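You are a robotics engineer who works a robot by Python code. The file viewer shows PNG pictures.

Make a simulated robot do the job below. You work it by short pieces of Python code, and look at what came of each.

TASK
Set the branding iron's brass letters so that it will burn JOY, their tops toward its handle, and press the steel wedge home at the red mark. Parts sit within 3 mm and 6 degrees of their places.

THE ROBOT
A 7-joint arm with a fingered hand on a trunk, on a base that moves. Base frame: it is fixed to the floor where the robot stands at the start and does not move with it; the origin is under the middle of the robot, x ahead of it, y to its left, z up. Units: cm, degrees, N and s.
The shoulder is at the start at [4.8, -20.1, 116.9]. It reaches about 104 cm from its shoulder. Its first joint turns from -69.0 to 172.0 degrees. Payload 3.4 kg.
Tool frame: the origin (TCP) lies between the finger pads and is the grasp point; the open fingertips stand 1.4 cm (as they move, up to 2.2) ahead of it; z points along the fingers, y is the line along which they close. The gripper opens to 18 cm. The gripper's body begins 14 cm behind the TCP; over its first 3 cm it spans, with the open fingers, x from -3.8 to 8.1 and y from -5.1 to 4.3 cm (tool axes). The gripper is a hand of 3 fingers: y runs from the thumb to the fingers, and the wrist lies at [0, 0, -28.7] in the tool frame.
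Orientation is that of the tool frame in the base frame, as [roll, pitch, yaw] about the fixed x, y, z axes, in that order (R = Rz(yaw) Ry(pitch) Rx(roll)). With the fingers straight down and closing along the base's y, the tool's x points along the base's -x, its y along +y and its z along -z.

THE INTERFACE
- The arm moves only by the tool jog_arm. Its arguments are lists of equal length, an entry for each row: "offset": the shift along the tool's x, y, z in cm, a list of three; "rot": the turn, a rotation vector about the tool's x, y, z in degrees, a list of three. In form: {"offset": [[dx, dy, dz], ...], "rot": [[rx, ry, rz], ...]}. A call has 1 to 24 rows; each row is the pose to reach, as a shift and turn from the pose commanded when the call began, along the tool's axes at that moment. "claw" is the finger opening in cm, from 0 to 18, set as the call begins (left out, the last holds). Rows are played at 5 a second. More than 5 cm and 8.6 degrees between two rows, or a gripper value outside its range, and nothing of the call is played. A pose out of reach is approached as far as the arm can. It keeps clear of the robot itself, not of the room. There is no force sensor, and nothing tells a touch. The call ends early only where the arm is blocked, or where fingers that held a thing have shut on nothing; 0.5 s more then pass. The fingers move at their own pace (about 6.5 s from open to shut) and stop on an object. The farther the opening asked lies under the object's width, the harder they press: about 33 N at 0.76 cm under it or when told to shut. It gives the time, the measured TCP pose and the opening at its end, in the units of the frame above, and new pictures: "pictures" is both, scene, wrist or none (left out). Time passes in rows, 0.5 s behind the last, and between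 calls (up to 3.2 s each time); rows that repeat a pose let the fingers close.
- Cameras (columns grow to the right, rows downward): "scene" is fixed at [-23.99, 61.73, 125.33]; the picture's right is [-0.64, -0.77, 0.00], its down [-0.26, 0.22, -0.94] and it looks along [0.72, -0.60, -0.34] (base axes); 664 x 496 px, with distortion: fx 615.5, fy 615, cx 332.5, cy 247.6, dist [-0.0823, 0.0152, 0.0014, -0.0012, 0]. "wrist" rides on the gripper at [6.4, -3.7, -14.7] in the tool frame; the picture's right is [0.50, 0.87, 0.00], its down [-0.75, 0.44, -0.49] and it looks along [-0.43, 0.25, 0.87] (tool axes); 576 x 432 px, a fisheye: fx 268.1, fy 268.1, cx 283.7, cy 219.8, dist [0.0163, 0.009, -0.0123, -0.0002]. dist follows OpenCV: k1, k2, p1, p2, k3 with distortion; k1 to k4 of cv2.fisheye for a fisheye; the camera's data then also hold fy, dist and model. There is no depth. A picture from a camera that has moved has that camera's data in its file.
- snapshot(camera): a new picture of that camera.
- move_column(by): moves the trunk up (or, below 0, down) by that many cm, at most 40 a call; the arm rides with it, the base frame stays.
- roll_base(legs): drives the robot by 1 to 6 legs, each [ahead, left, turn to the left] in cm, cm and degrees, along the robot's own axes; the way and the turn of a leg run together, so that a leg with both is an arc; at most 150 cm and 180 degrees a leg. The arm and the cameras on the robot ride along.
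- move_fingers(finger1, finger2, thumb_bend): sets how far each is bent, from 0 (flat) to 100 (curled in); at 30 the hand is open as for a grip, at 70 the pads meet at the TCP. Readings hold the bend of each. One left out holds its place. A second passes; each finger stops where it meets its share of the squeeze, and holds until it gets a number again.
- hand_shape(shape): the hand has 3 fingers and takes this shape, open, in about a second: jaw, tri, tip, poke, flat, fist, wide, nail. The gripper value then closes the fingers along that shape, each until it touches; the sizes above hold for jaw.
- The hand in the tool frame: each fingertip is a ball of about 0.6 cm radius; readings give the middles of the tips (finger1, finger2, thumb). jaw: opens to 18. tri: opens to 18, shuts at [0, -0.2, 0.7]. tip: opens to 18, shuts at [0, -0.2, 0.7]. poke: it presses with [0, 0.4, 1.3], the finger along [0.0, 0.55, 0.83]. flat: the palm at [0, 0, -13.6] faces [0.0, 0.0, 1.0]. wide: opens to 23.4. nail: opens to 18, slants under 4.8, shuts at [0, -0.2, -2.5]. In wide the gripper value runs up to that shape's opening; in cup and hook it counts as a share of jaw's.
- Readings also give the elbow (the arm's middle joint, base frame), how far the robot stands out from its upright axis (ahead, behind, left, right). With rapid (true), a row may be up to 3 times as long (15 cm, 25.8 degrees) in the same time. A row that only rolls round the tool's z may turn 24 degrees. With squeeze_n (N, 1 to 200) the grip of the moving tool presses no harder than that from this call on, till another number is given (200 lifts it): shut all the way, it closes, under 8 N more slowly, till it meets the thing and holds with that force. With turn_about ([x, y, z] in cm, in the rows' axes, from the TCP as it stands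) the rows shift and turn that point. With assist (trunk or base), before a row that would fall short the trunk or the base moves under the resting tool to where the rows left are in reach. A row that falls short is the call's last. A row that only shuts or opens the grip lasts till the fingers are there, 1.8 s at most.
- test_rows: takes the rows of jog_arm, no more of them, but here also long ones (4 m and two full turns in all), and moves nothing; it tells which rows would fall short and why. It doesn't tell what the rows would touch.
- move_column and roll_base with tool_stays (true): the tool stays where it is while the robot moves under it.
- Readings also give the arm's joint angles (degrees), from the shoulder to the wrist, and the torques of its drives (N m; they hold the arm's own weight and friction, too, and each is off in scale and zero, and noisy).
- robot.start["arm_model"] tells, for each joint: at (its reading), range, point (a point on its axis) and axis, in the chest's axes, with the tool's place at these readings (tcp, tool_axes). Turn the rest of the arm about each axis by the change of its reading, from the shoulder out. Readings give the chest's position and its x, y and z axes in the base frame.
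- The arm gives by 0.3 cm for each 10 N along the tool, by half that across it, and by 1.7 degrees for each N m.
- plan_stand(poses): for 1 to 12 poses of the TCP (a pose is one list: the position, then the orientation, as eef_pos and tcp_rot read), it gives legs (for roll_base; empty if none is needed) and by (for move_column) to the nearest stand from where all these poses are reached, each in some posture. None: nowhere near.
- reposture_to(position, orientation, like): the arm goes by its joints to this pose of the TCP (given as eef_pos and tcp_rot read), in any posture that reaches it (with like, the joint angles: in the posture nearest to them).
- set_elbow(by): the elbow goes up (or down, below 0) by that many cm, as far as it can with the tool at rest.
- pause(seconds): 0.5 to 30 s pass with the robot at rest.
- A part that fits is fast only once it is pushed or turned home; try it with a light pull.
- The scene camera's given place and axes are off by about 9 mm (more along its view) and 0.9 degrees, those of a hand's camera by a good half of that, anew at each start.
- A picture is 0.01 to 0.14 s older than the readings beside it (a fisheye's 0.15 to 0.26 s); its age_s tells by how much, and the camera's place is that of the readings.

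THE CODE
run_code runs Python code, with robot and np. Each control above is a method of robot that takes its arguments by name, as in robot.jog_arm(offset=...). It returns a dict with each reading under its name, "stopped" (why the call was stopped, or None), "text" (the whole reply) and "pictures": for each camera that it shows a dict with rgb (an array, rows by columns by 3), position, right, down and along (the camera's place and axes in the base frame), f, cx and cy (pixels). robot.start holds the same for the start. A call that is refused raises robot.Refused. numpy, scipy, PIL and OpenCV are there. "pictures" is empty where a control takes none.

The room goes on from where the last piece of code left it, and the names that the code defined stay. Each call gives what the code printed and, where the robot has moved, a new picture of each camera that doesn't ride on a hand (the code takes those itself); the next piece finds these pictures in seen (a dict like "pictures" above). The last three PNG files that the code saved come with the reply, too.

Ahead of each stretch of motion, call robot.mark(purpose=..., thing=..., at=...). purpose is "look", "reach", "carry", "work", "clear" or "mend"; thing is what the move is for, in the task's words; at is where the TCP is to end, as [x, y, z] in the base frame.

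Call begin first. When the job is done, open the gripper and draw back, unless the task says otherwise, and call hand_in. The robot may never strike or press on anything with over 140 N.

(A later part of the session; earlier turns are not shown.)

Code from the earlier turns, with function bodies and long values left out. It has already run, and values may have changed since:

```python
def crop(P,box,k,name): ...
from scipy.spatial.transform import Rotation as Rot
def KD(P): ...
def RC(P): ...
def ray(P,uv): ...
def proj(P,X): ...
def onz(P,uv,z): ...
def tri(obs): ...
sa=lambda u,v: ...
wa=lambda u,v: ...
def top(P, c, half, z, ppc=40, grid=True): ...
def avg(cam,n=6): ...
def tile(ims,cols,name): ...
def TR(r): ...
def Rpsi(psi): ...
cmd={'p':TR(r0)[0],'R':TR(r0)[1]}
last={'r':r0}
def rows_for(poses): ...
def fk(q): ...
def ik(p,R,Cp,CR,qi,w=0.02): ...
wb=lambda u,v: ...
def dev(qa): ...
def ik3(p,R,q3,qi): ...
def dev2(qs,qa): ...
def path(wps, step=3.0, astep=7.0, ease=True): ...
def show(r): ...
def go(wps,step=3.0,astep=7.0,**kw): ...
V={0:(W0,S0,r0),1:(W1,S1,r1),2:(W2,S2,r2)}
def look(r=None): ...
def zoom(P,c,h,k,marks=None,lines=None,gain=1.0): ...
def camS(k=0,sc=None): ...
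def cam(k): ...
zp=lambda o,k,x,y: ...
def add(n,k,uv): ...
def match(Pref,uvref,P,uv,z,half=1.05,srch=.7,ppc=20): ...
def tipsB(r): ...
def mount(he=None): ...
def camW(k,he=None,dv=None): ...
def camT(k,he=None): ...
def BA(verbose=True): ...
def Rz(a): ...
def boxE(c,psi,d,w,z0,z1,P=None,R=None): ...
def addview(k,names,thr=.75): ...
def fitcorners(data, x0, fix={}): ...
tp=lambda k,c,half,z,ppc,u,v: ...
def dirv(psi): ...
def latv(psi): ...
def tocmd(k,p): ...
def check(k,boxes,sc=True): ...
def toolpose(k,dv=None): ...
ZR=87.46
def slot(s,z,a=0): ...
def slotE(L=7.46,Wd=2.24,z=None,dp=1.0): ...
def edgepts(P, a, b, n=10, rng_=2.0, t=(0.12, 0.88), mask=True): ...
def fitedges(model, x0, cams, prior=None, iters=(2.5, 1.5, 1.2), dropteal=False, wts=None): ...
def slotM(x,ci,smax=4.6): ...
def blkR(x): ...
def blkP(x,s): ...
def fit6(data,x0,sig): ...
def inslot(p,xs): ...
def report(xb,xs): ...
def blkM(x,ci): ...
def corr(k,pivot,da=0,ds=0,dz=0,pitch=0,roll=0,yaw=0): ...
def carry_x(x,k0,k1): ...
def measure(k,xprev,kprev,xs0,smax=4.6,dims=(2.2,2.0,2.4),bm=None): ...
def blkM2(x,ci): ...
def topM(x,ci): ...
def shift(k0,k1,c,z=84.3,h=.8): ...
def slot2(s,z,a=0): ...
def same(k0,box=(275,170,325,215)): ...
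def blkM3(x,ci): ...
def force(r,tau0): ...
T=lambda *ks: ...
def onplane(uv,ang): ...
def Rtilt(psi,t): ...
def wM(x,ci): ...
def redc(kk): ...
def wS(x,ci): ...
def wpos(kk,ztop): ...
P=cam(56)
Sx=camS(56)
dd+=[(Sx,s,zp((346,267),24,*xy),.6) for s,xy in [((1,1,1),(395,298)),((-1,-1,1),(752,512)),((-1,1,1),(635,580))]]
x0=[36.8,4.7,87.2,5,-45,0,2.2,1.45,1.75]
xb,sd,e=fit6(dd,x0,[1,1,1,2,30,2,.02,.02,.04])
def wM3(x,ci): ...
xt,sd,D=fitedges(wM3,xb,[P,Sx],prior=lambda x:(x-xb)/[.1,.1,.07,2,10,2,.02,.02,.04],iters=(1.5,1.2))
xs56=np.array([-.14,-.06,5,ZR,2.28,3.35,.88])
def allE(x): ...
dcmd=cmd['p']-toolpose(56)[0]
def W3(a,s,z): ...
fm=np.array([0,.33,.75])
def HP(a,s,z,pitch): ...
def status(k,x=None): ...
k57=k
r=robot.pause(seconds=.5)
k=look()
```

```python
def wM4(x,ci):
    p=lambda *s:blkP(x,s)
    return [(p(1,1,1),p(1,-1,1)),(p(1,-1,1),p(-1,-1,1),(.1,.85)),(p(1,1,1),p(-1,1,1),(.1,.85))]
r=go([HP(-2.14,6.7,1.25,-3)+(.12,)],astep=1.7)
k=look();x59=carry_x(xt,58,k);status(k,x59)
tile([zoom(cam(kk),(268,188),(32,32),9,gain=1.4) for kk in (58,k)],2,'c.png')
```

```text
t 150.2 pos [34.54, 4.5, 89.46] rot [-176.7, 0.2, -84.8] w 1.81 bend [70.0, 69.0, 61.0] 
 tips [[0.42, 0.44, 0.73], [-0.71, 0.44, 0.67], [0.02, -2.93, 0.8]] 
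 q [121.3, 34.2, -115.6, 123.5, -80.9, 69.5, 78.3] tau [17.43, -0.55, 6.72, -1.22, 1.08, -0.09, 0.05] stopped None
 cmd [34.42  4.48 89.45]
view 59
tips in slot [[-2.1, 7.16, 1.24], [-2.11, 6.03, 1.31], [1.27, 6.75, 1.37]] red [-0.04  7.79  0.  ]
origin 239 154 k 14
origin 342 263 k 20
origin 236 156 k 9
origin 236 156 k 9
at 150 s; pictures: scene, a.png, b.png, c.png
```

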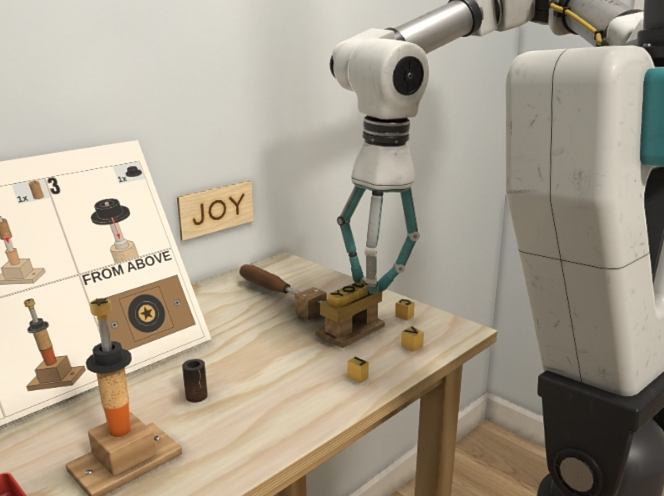

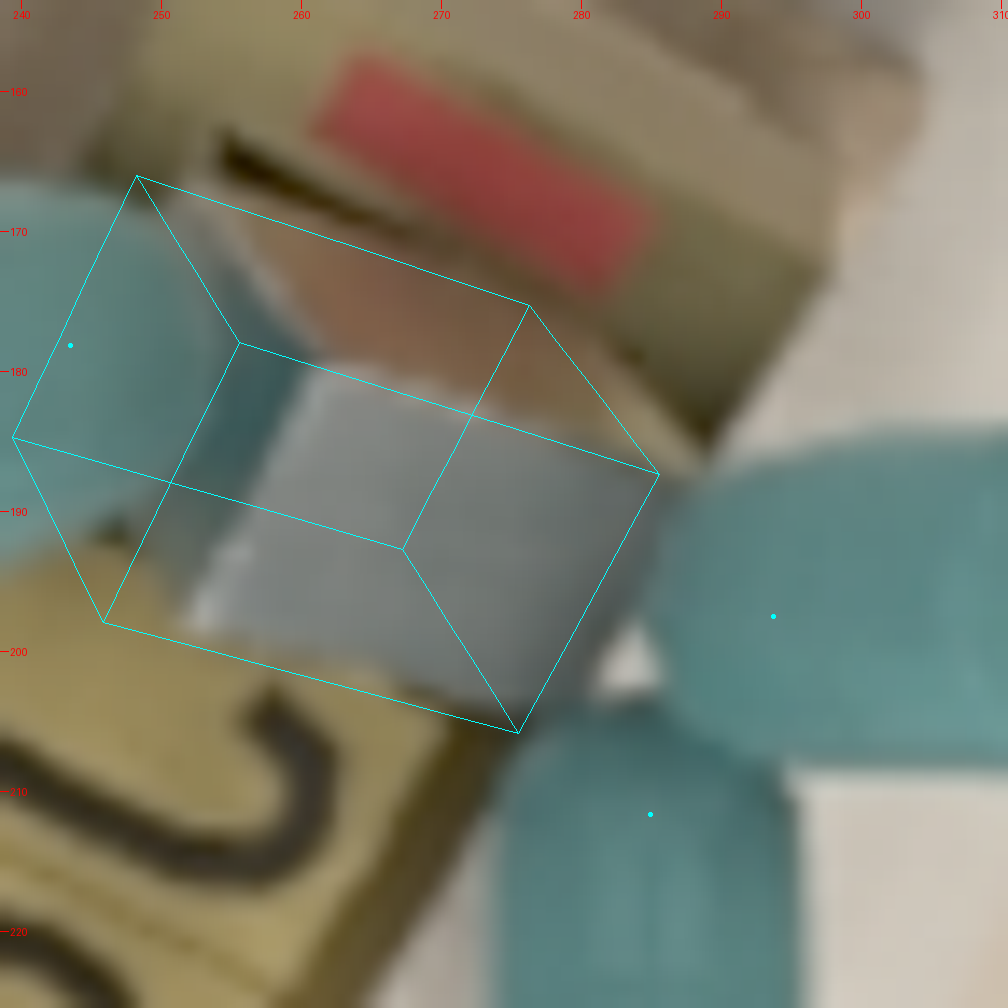

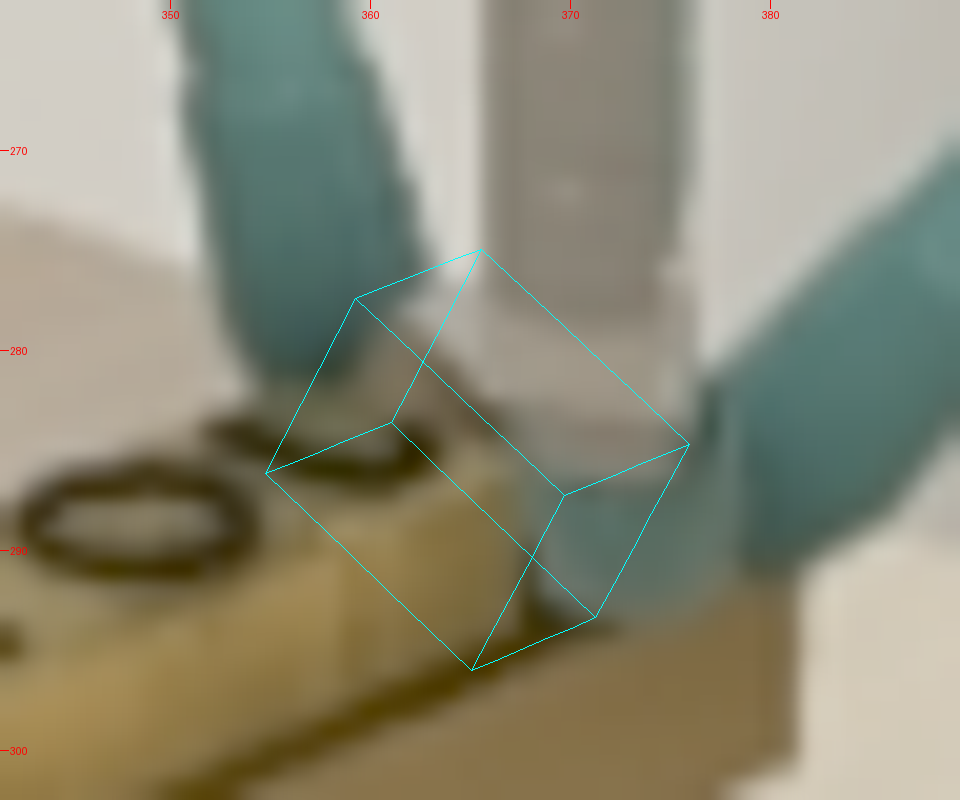

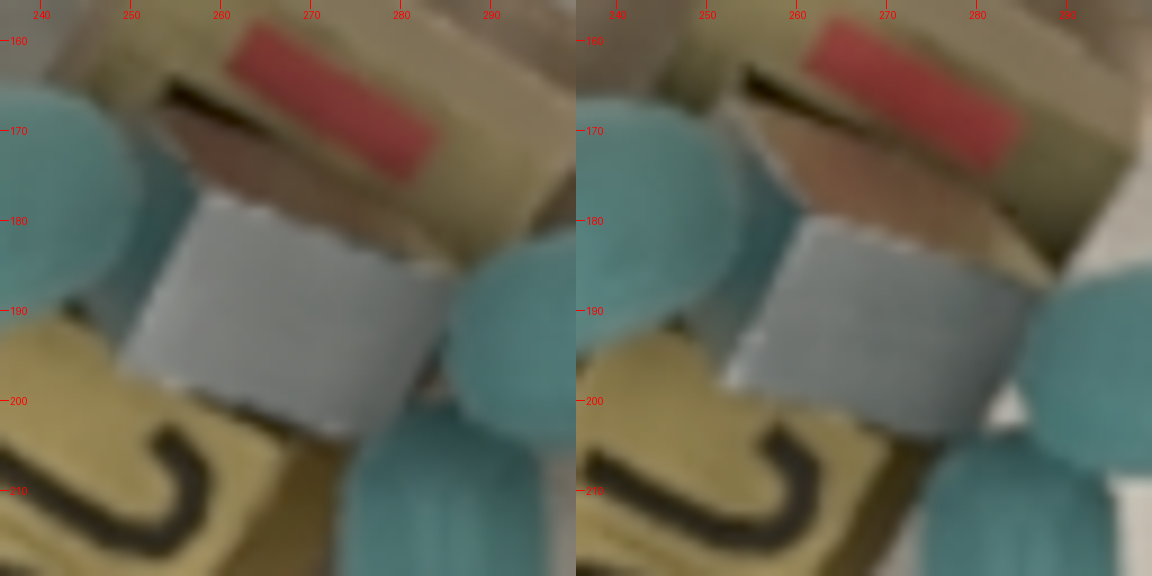

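```python
def fitW(k,ptsW,ptsS,pitch0):
    dd=[(cam(k),s,zp((239,154),14,*xy),sg) for s,xy,sg in ptsW]+[(camS(k),s,zp((342,263),20,*xy),sg) for s,xy,sg in ptsS]
    xb,sd,e=fit6(dd,[36.6,4.7,87.3,7,pitch0,0,2.2,1.45,1.75],[1,1,.3,1.5,30,2,.02,.02,.04]);print(xb,sd[:6],e)
    print([(s,inslot(blkP(xb,s),xs56).round(2).tolist()) for s in [(1,0,1),(-1,0,1),(1,0,-.23),(-1,0,-.23)]],'red',inslot(np.r_[redc(k),ZR],xs56));return xb
x57=fitW(57,[((1,-1,1),(226,290),.4),((1,1,1),(88,565),.4),((-1,-1,1),(628,420),.4),((-1,1,1),(503,692),.4),((1,-1,0),(118,150),.8)],[((1,1,1),(418,322),.7),((1,-1,1),(530,268),.7)],-35)
x59=fitW(59,[((1,-1,1),(322,355),.4),((1,1,1),(184,622),.4),((-1,-1,1),(705,470),.7),((1,-1,0),(185,170),.8)],[((1,1,1),(390,310),.7)],-30)
print(force(V[59][2],.75*T(45,46,51,56)+.25*T(57)))
```

```text
[ 36.59   4.81  87.31   8.42 -36.01   3.77   2.19   1.43   1.73] [0.04 0.05 0.07 0.69 1.22 1.13] 1.9490383026032987
[((1, 0, 1), [0.25, 6.76, 1.89]), ((-1, 0, 1), [-1.52, 6.78, 0.61]), ((1, 0, -0.23), [1.49, 6.57, 0.17]), ((-1, 0, -0.23), [-0.28, 6.59, -1.11])] red [0.08 7.84 0.  ]
[ 36.48   4.73  87.33   6.44 -31.36   1.55   2.2    1.43   1.74] [0.05 0.06 0.09 0.88 1.62 1.36] 0.893167884086909
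[((1, 0, 1), [0.28, 6.75, 1.93]), ((-1, 0, 1), [-1.59, 6.76, 0.78]), ((1, 0, -0.23), [1.4, 6.67, 0.09]), ((-1, 0, -0.23), [-0.48, 6.68, -1.05])] red [-0.04  7.79  0.  ]
[2.54 0.3  1.54]
at 150 s; pictures: none, as the robot has not moved
```

```python
r=robot.move_fingers(thumb_bend=58)
r=go([HP(-2.3,6.72,1.0,-8)+(.15,),HP(-2.3,6.72,.6,-13)+(.15,),HP(-2.08,6.72,.58,-13)+(.1,)],astep=2,squeeze_n=12);print(force(r,T(k57)))
r=robot.move_fingers(thumb_bend=62.7);last['r']=r;show(r);print(force(r,T(k57)))
k=look();status(k);k60=k
```

```text
t 153.6 pos [34.27, 4.54, 88.9] rot [-167.3, -0.1, -84.8] w 2.55 bend [69.0, 70.0, 57.0] 
 tips [[0.56, 0.46, 0.7], [-0.54, 0.41, 0.68], [0.0, -3.63, 0.68]] 
 q [123.1, 32.7, -115.9, 131.2, -92.2, 67.6, 90.8] tau [18.01, -0.64, 7.27, -3.07, 0.04, -0.3, 0.04] stopped None
 cmd [34.34  4.46 88.82]
[-0.96 -0.24 -1.32]
t 154.5 pos [34.3, 4.53, 89.02] rot [-167.2, 0.1, -84.9] w 2.03 bend [69.0, 70.0, 60.0] 
 tips [[0.77, 0.48, 0.67], [-0.52, 0.42, 0.86], [0.0, -3.04, 0.73]] 
 q [123.2, 32.7, -115.8, 131.1, -92.1, 67.6, 90.8] tau [17.45, 0.19, 6.2, -2.71, 0.08, -0.15, 0.01] stopped None
[-0.82  0.42  1.07]
view 60
tips in slot [[-2.26, 7.46, 0.8], [-2.16, 6.17, 0.63], [1.19, 6.69, 1.52]] red [-0.02  7.78  0.  ]
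origin 239 154 k 14
origin 342 263 k 20
at 155 s; pictures: scene, a.png, b.png
```

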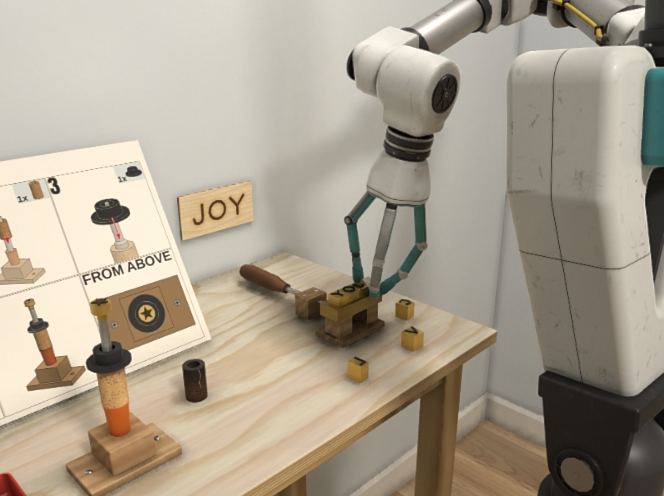

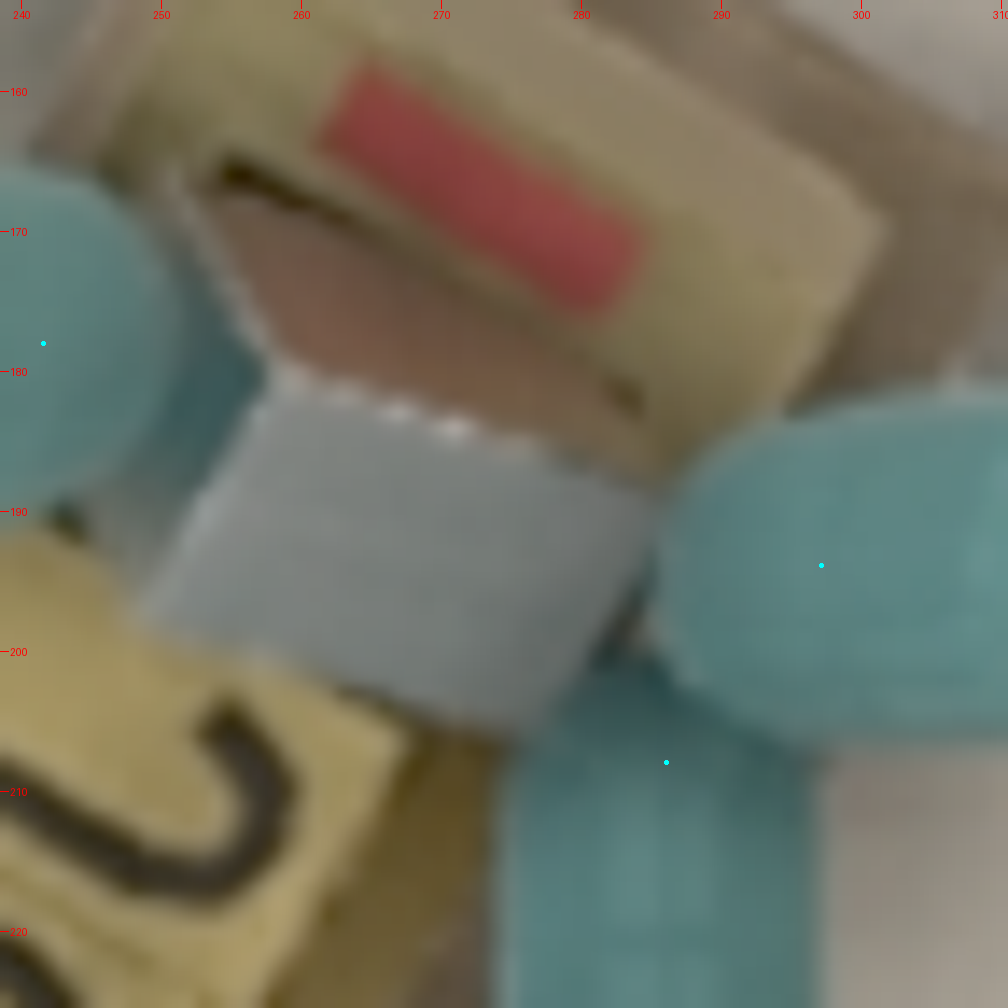

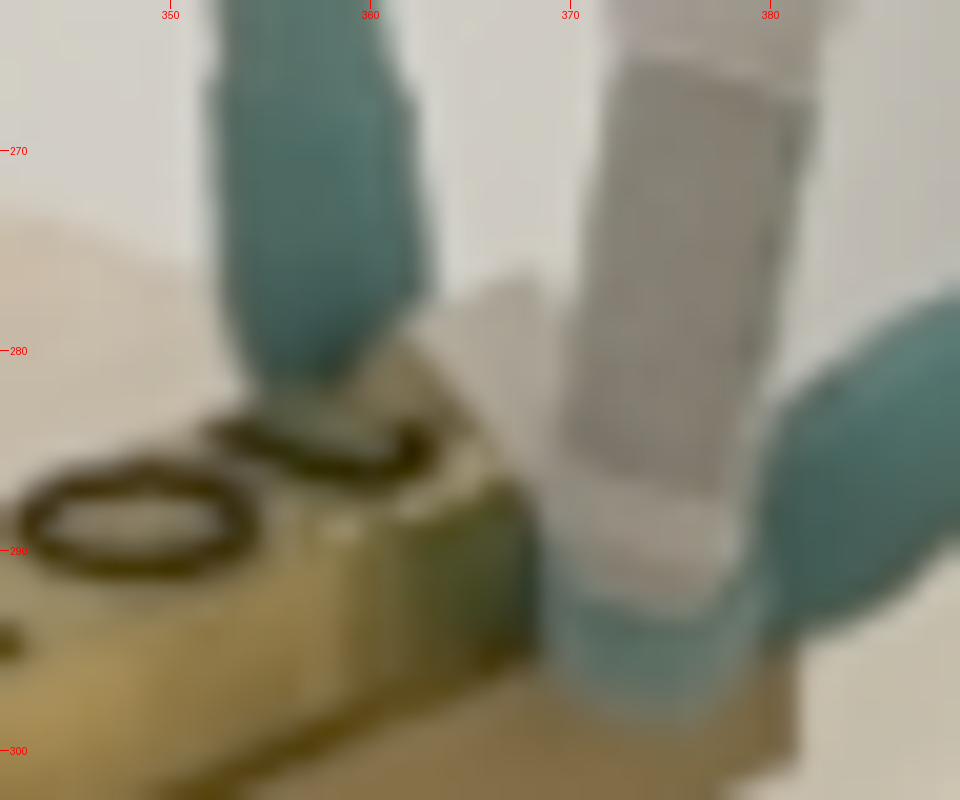

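```python
r=robot.pause(seconds=.6);last['r']=r;show(r);print(force(r,T(k57)))
k=look();status(k);k61=k
tile([zoom(cam(kk),(268,188),(36,32),9,gain=1.4) for kk in (k60,k)],2,'c.png')
```

```text
t 155.1 pos [34.3, 4.53, 89.03] rot [-167.2, 0.1, -84.9] w 2.03 bend [69.0, 70.0, 60.0] 
 tips [[0.77, 0.48, 0.67], [-0.52, 0.42, 0.86], [0.0, -3.04, 0.73]] 
 q [123.2, 32.7, -115.8, 131.1, -92.1, 67.6, 90.8] tau [17.27, 0.14, 6.13, -2.45, 0.06, -0.1, 0.0] stopped None
[-0.8   0.58  1.41]
view 61
tips in slot [[-2.26, 7.46, 0.81], [-2.16, 6.17, 0.64], [1.19, 6.69, 1.53]] red [-0.03  7.81  0.  ]
origin 239 154 k 14
origin 342 263 k 20
origin 232 156 k 9
origin 232 156 k 9
at 155 s; pictures: scene, a.png, b.png, c.png
```

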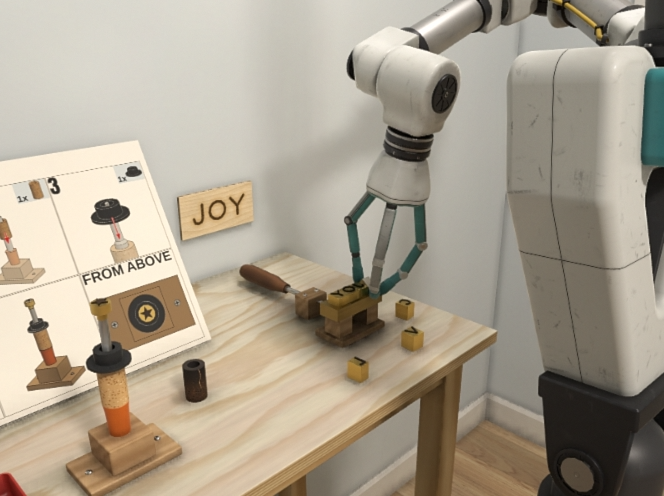

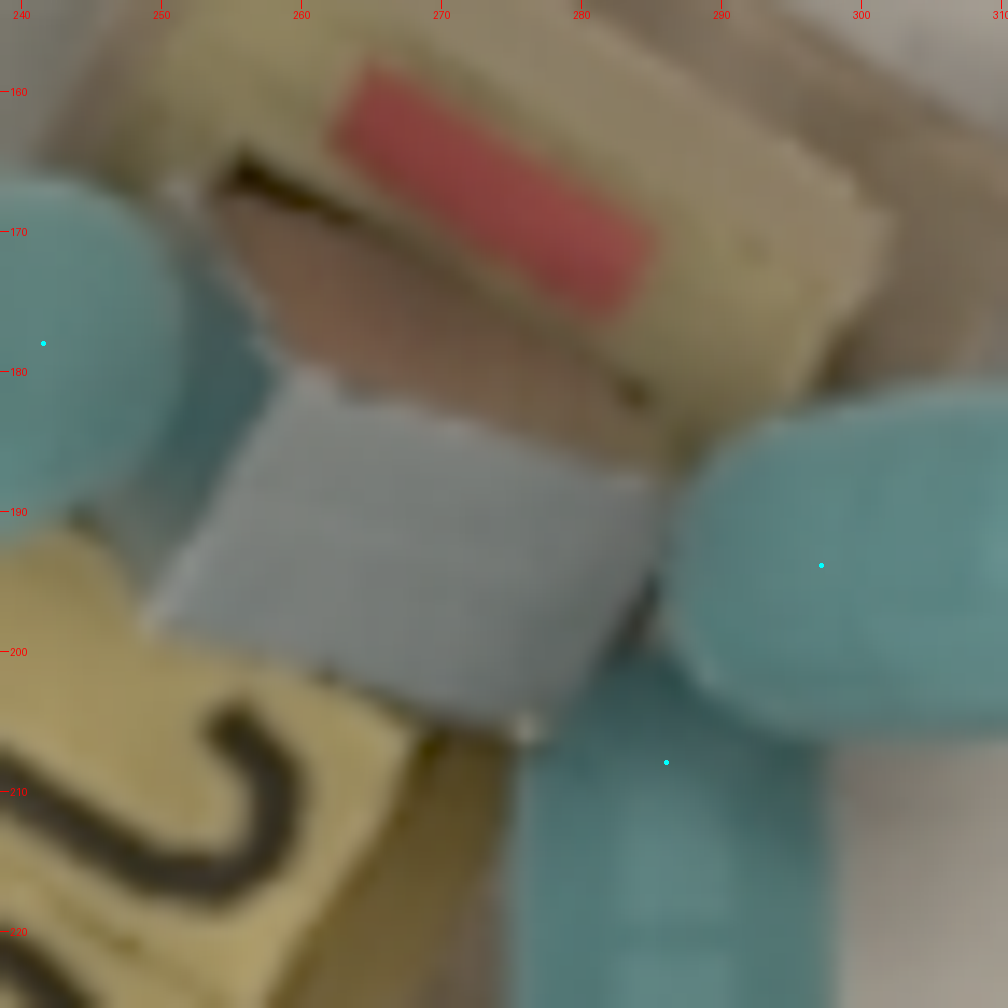

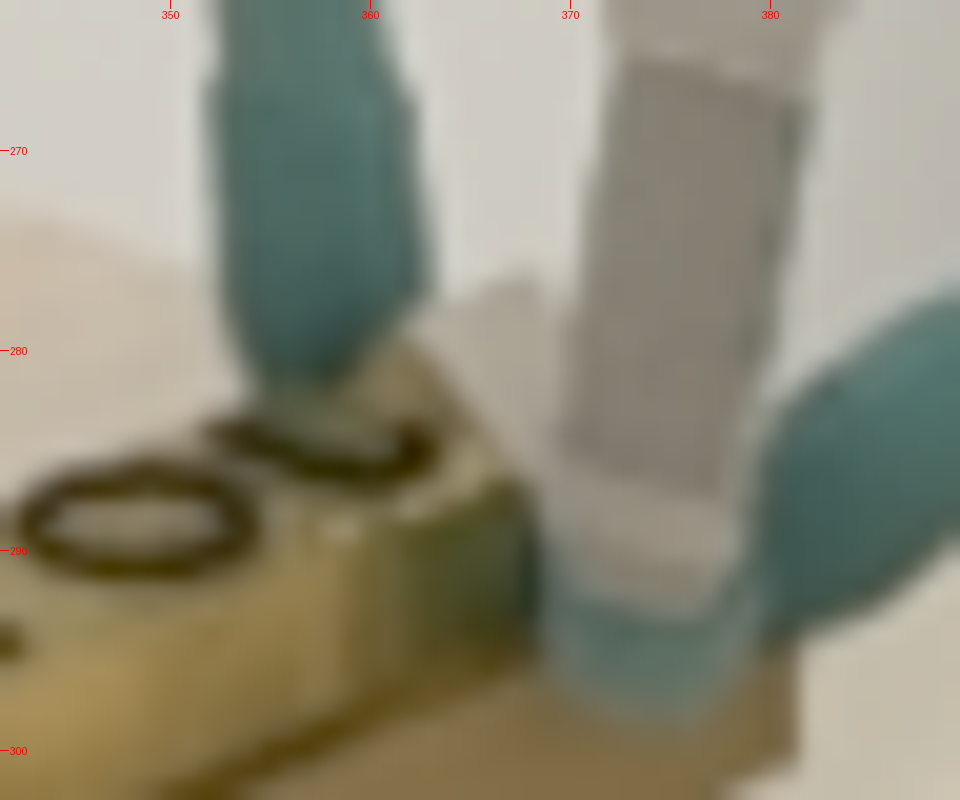

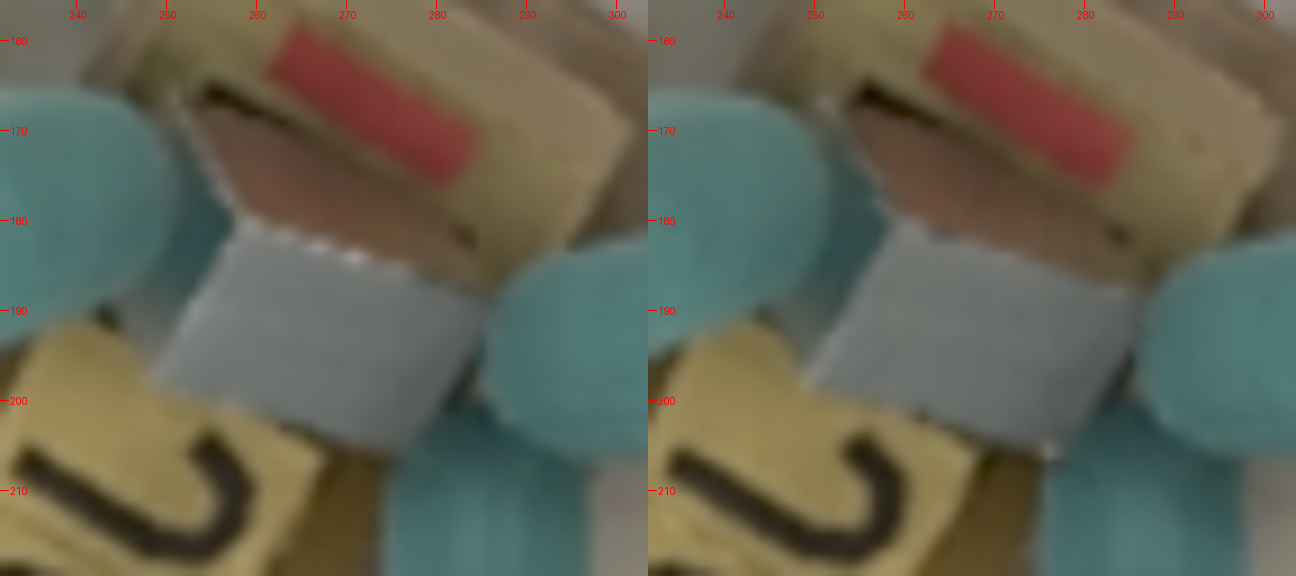

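```python
T0=T(45,46,51,56);T13=T(57)
tau_free=lambda pitch:T0+(T13-T0)*pitch/-13
r=go([HP(-2.04,6.72,1.0,-7)+(.09,)],astep=1.3);print(force(r,tau_free(-7)))
k=look();status(k)
tile([zoom(cam(kk),(268,188),(36,32),9,gain=1.4) for kk in (k61,k)],2,'c.png')
```

```text
t 156.7 pos [34.8, 4.55, 89.37] rot [-172.7, 0.0, -84.9] w 1.77 bend [70.0, 68.0, 61.0] 
 tips [[0.05, 0.72, 0.79], [-1.01, 0.36, 0.66], [-0.01, -2.62, 0.76]] 
 q [122.8, 33.4, -116.3, 126.2, -84.9, 68.1, 82.8] tau [15.92, -1.74, 5.58, 0.69, 2.01, -0.19, 0.08] stopped None
 cmd [34.46  4.47 89.22]
[6.23 0.04 3.08]
view 62
tips in slot [[-2.05, 6.77, 1.03], [-1.71, 5.71, 1.21], [1.26, 6.7, 1.49]] red [0.12 7.63 0.  ]
origin 239 154 k 14
origin 342 263 k 20
origin 232 156 k 9
origin 232 156 k 9
at 157 s; pictures: scene, a.png, b.png, c.png
```

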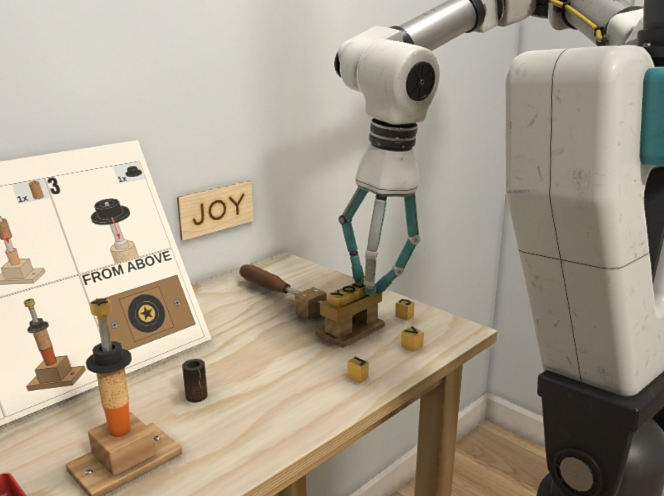

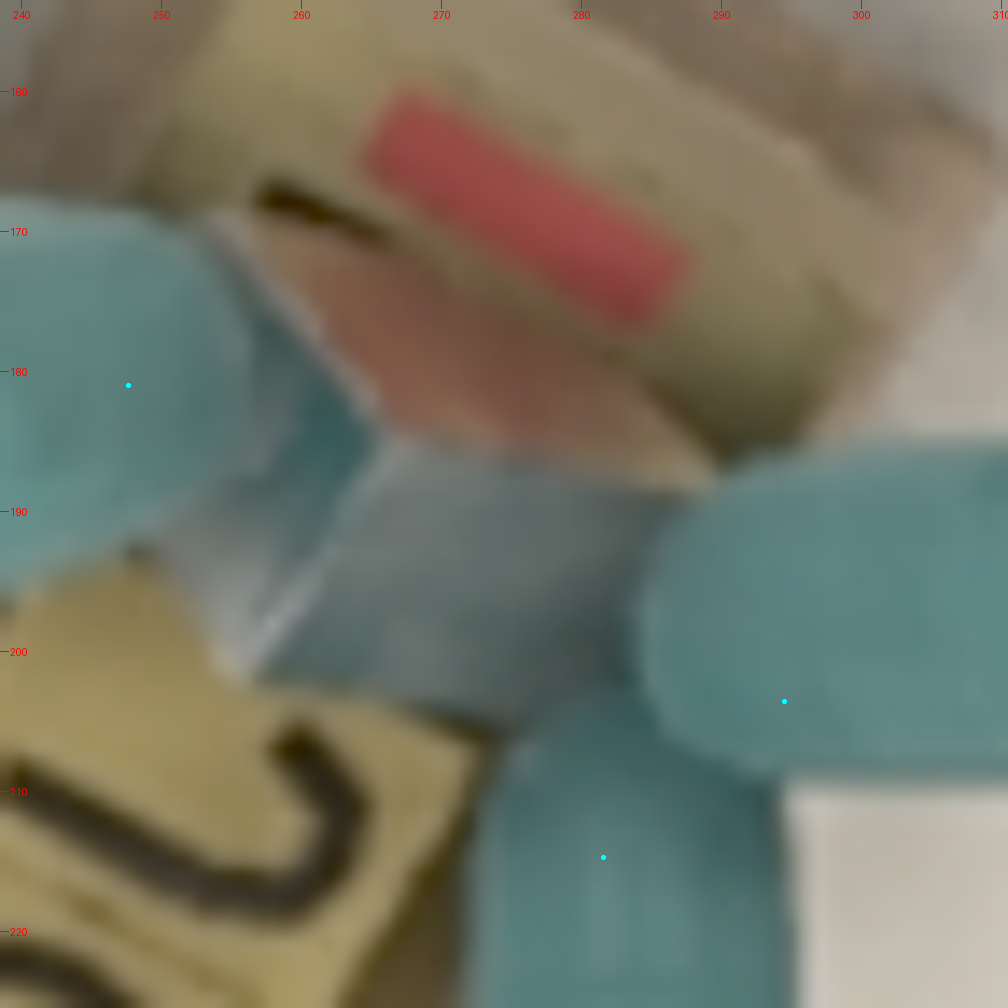

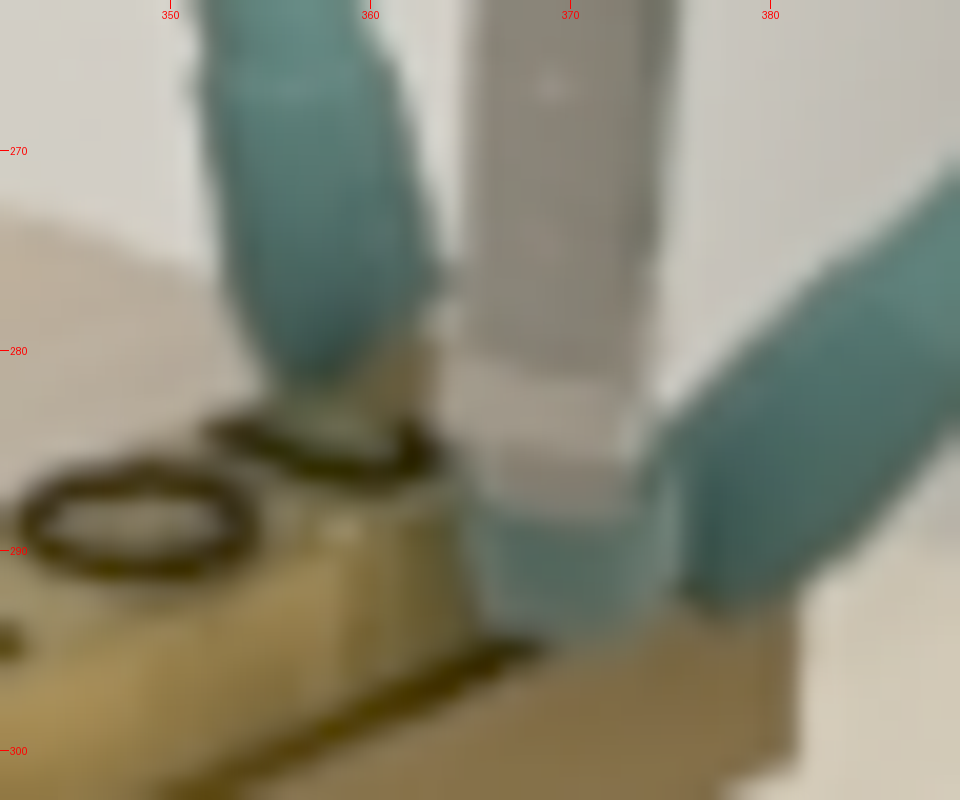

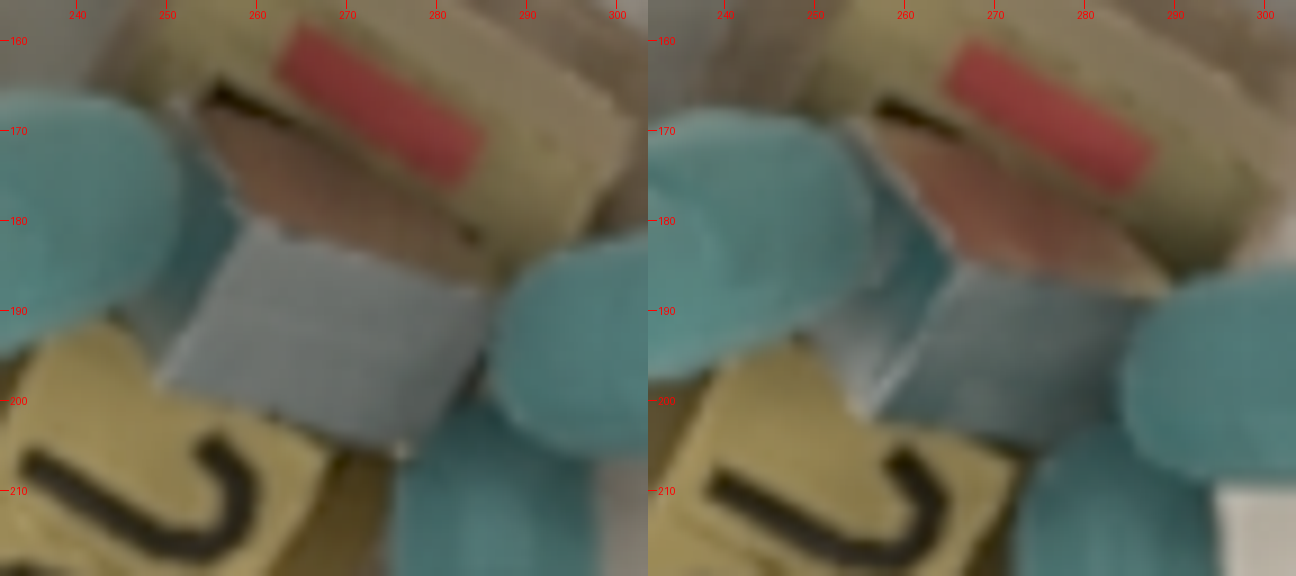

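```python
PH=-45
thT=np.array([0,-.8,.72])
def HT(a,s,z,pitch,yaw=PH):   # pose from the thumb tip's place
    R=Rot.from_rotvec(pitch*latv(5),degrees=True).as_matrix()@Rpsi(yaw);return W3(a,s,z)+dcmd-R@thT,R
robot.mark(purpose='mend',thing='steel wedge',at=HT(1.8,6.7,1.1,-9)[0].tolist())
r=robot.move_fingers(finger1=63,finger2=66,thumb_bend=57.5);show(r)
r=go([(cmd['p']+[-.1,0,1.0],cmd['R'],.4),(cmd['p']+[0,0,2.2],cmd['R'],.6)])
r=robot.move_fingers(finger1=54,finger2=54,thumb_bend=69.3);show(r)
r=go([HT(2.0,6.7,3.6,-8)+(.5,)],astep=6)
r=robot.pause(seconds=.5);last['r']=r
k=look();status(k,x57);k63=k
zoom(cam(k),(290,190),(55,55),9,gain=1.4,lines=allE(x57),marks=proj(camT(k),r['fingertips'])).save('a.png');zoom(camS(k),(362,275),(34,30),14,gain=1.6,lines=allE(x57),marks=proj(camS(k),tipsB(r))).save('b.png')
```

```text
t 157.7 pos [34.48, 4.56, 89.22] rot [-173.1, -0.3, -84.8] w 3.48 bend [64.0, 66.0, 56.0] 
 tips [[1.81, 0.96, 0.7], [-1.35, 0.84, 0.65], [-0.03, -3.55, 0.75]] 
 q [122.7, 33.4, -116.3, 126.5, -84.8, 68.1, 82.9] tau [18.12, -0.13, 7.3, -2.51, 0.47, -0.22, 0.02] stopped None
t 159.6 pos [34.46, 4.46, 91.45] rot [-173.0, -0.2, -85.0] w 3.6 bend [63.0, 66.0, 56.0] 
 tips [[1.99, 1.11, 0.69], [-1.35, 0.84, 0.65], [-0.03, -3.55, 0.75]] 
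 q [124.3, 34.2, -114.6, 126.2, -82.0, 69.8, 81.4] tau [17.85, -0.01, 7.07, -3.02, 0.41, -0.31, 0.01] stopped None
 cmd [34.46  4.47 91.42]
t 161.0 pos [34.47, 4.45, 91.42] rot [-173.0, -0.2, -85.0] w 3.44 bend [54.0, 54.0, 68.0] 
 tips [[3.75, 2.05, 0.81], [-3.6, 2.04, 0.67], [-0.02, -1.2, 0.85]] 
 q [124.3, 34.2, -114.6, 126.1, -82.0, 69.8, 81.4] tau [18.32, -0.64, 7.25, -2.73, 0.52, -0.24, 0.05] stopped None
t 163.3 pos [37.74, 5.36, 91.73] rot [-175.1, 5.9, -134.7] w 3.27 bend [54.0, 54.0, 69.0] 
 tips [[3.75, 2.05, 0.81], [-3.6, 2.04, 0.67], [0.02, -0.86, 0.7]] 
 q [125.4, 32.5, -116.6, 121.2, -80.7, 68.1, 127.6] tau [18.5, -0.68, 7.33, -3.15, 0.58, -0.16, 0.08] stopped None
 cmd [37.59  5.38 91.68]
view 63
tips in slot [[-2.51, 7.02, 2.91], [3.05, 2.3, 3.8], [2.16, 6.85, 3.65]] red [0.17 7.82 0.  ]
origin 239 154 k 14
origin 342 263 k 20
origin 235 135 k 9
origin 328 245 k 14
at 164 s; pictures: scene, a.png, b.png
```

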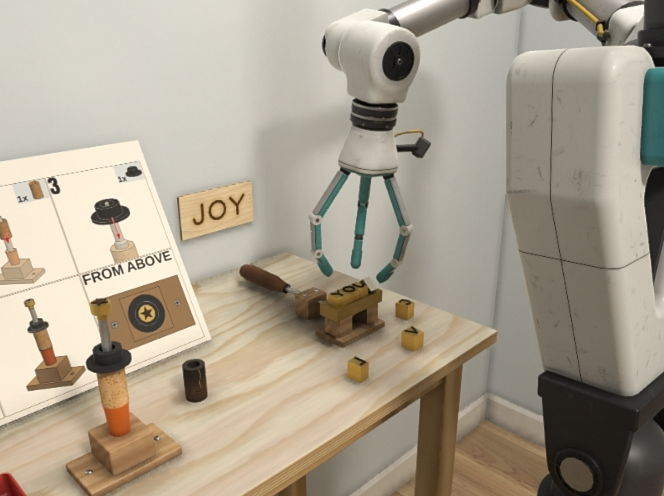

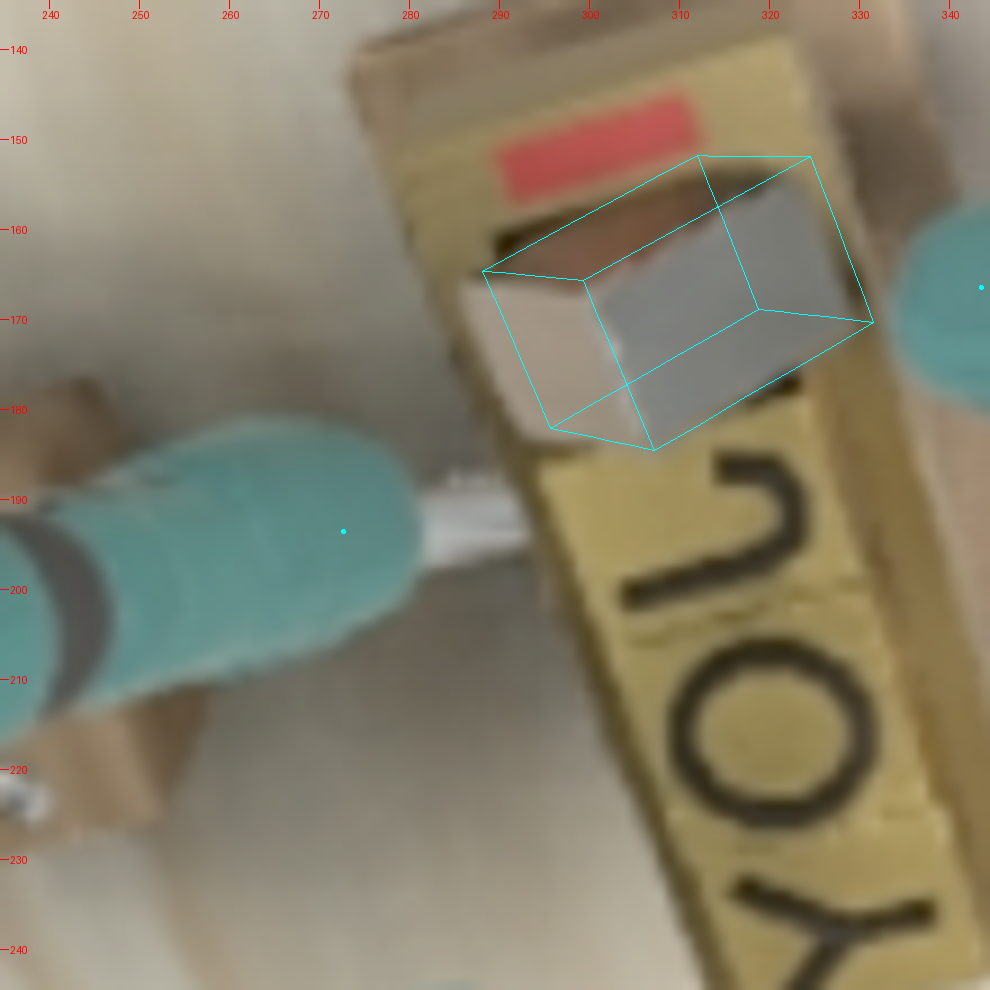

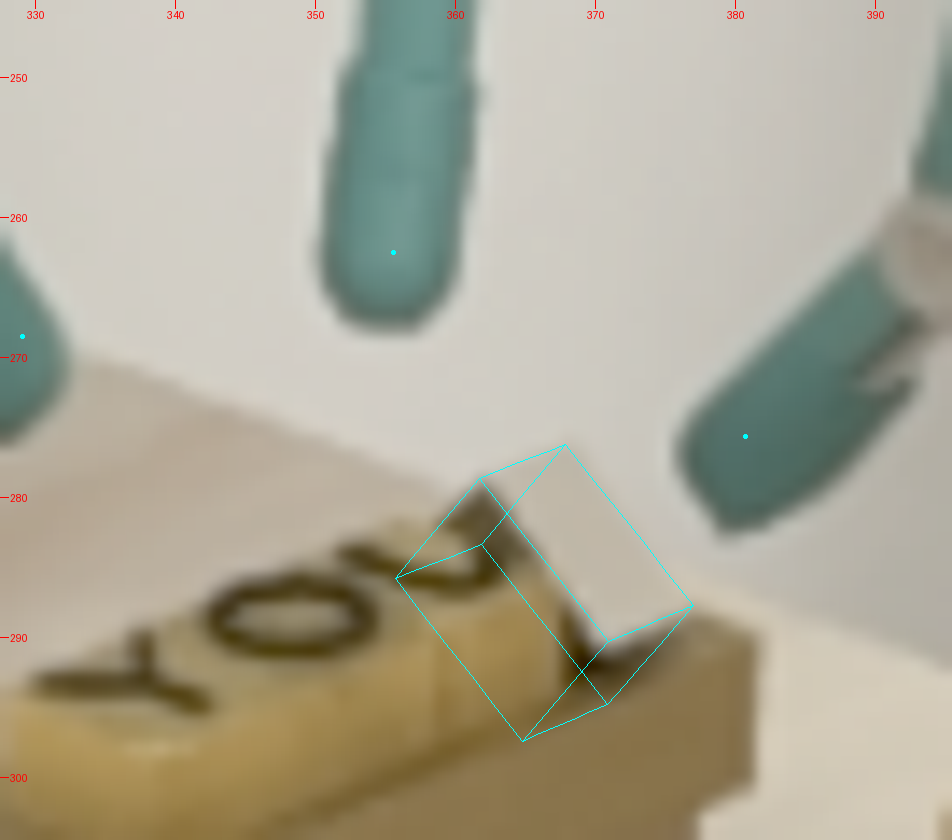

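```python
status(k63,x57)
crop(V[k63][0],(0,0,576,432),2,'c.png')
show(V[k63][2])
```

```text
tips in slot [[-2.51, 7.02, 2.91], [3.05, 2.3, 3.8], [2.16, 6.85, 3.65]] red [0.17 7.82 0.  ]
origin 239 154 k 14
origin 342 263 k 20
t 163.8 pos [37.71, 5.35, 91.73] rot [-175.1, 5.9, -134.7] w 3.27 bend [54.0, 54.0, 69.0] 
 tips [[3.75, 2.05, 0.81], [-3.6, 2.04, 0.67], [0.02, -0.86, 0.7]] 
 q [125.4, 32.5, -116.6, 121.3, -80.7, 68.1, 127.5] tau [18.95, 0.0, 7.56, -2.7, 0.47, -0.26, 0.01] stopped None
at 164 s; pictures: a.png, b.png, c.png
```

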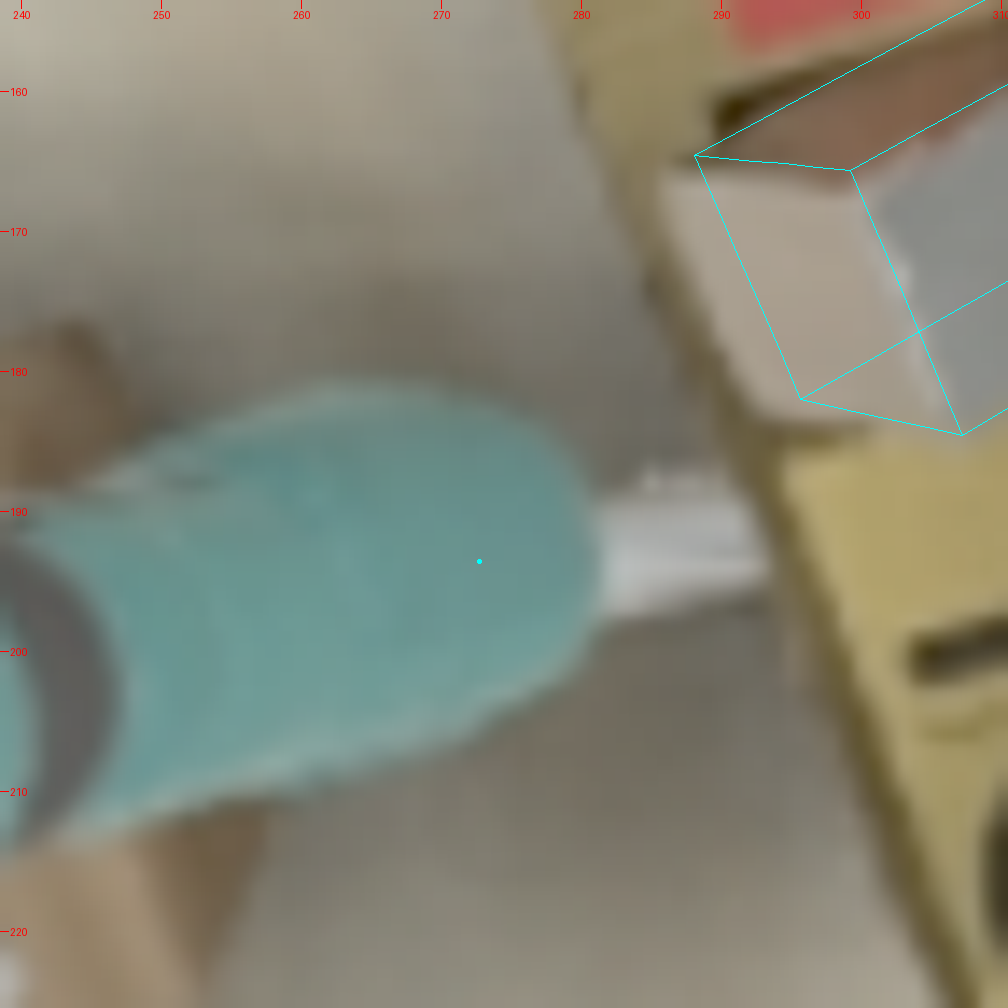

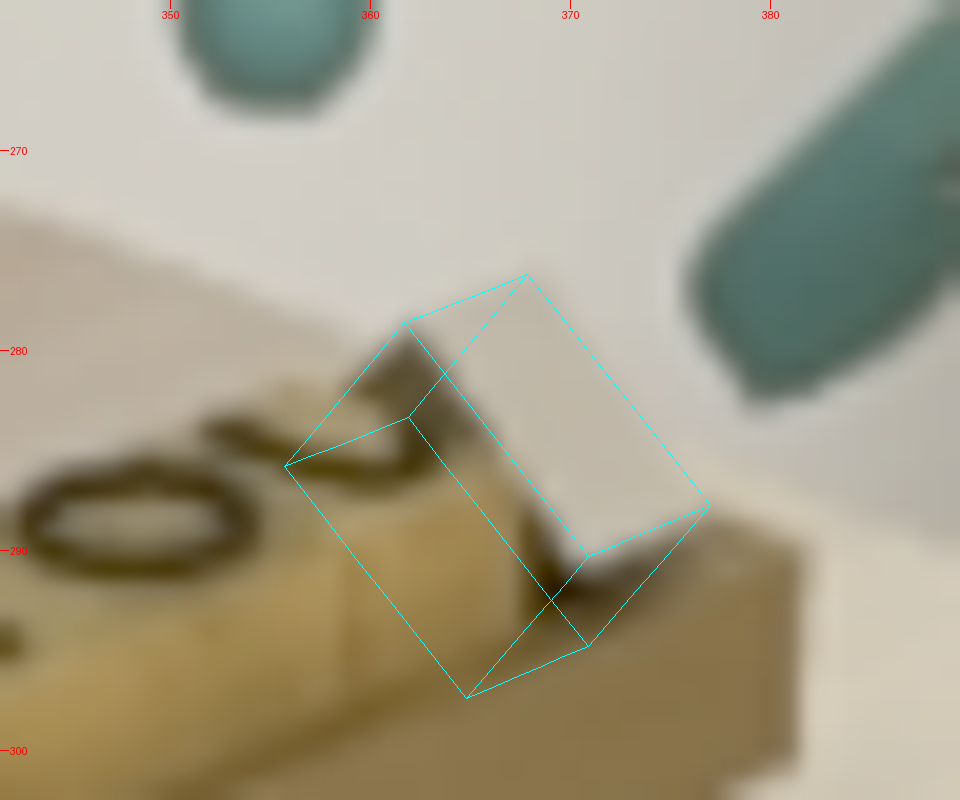

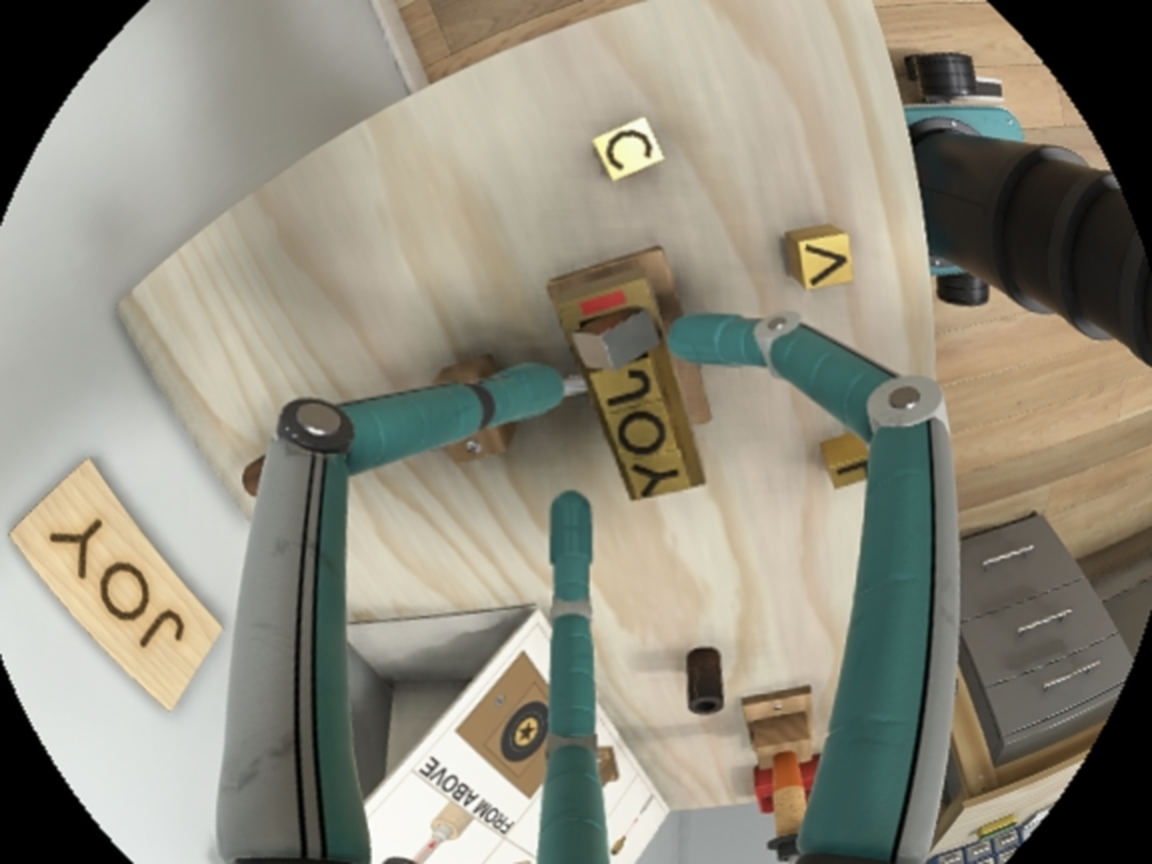

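```python
p,R=HT(1.75,6.47,1.1,-9.5)
robot.mark(purpose='mend',thing='steel wedge',at=p.round(2).tolist())
r=go([(p,R)],step=0.9)
r=robot.pause(seconds=0.5);last['r']=r
k64=look();print(force(r,T(k63)))
def status2(k,x=None):
    r=V[k][2];print('tips in slot',[inslot(t,xs56).round(2).tolist() for t in tipsB(r)],'red',inslot(np.r_[redc(k),ZR],xs56))
    c=proj(cam(k),W3(0,6.7,.6))
    zoom(cam(k),c,(45,32),11,gain=1.5,lines=None if x is None else allE(x),marks=proj(camT(k),r['fingertips'])).save('a.png');zoom(camS(k),(368,283),(26,22),18,gain=1.5,lines=None if x is None else allE(x),marks=proj(camS(k),tipsB(r))).save('b.png')
status2(k64)
```

```text
t 164.9 pos [37.19, 5.5, 89.18] rot [-174.1, 7.2, -134.6] w 3.27 bend [54.0, 54.0, 69.0] 
 tips [[3.75, 2.05, 0.81], [-3.6, 2.04, 0.67], [0.02, -0.86, 0.7]] 
 q [123.9, 31.2, -118.6, 123.3, -85.8, 65.1, 132.0] tau [18.37, -0.6, 7.06, -2.38, 0.42, -0.33, 0.07] stopped None
 cmd [37.31  5.58 89.16]
view 64
[ 0.47 -0.03  0.44]
tips in slot [[-2.96, 6.82, 0.24], [2.58, 2.1, 1.3], [1.69, 6.65, 1.11]] red [0.1  7.63 0.  ]
origin 254 150 k 11
origin 342 261 k 18
at 165 s; pictures: scene, a.png, b.png
```

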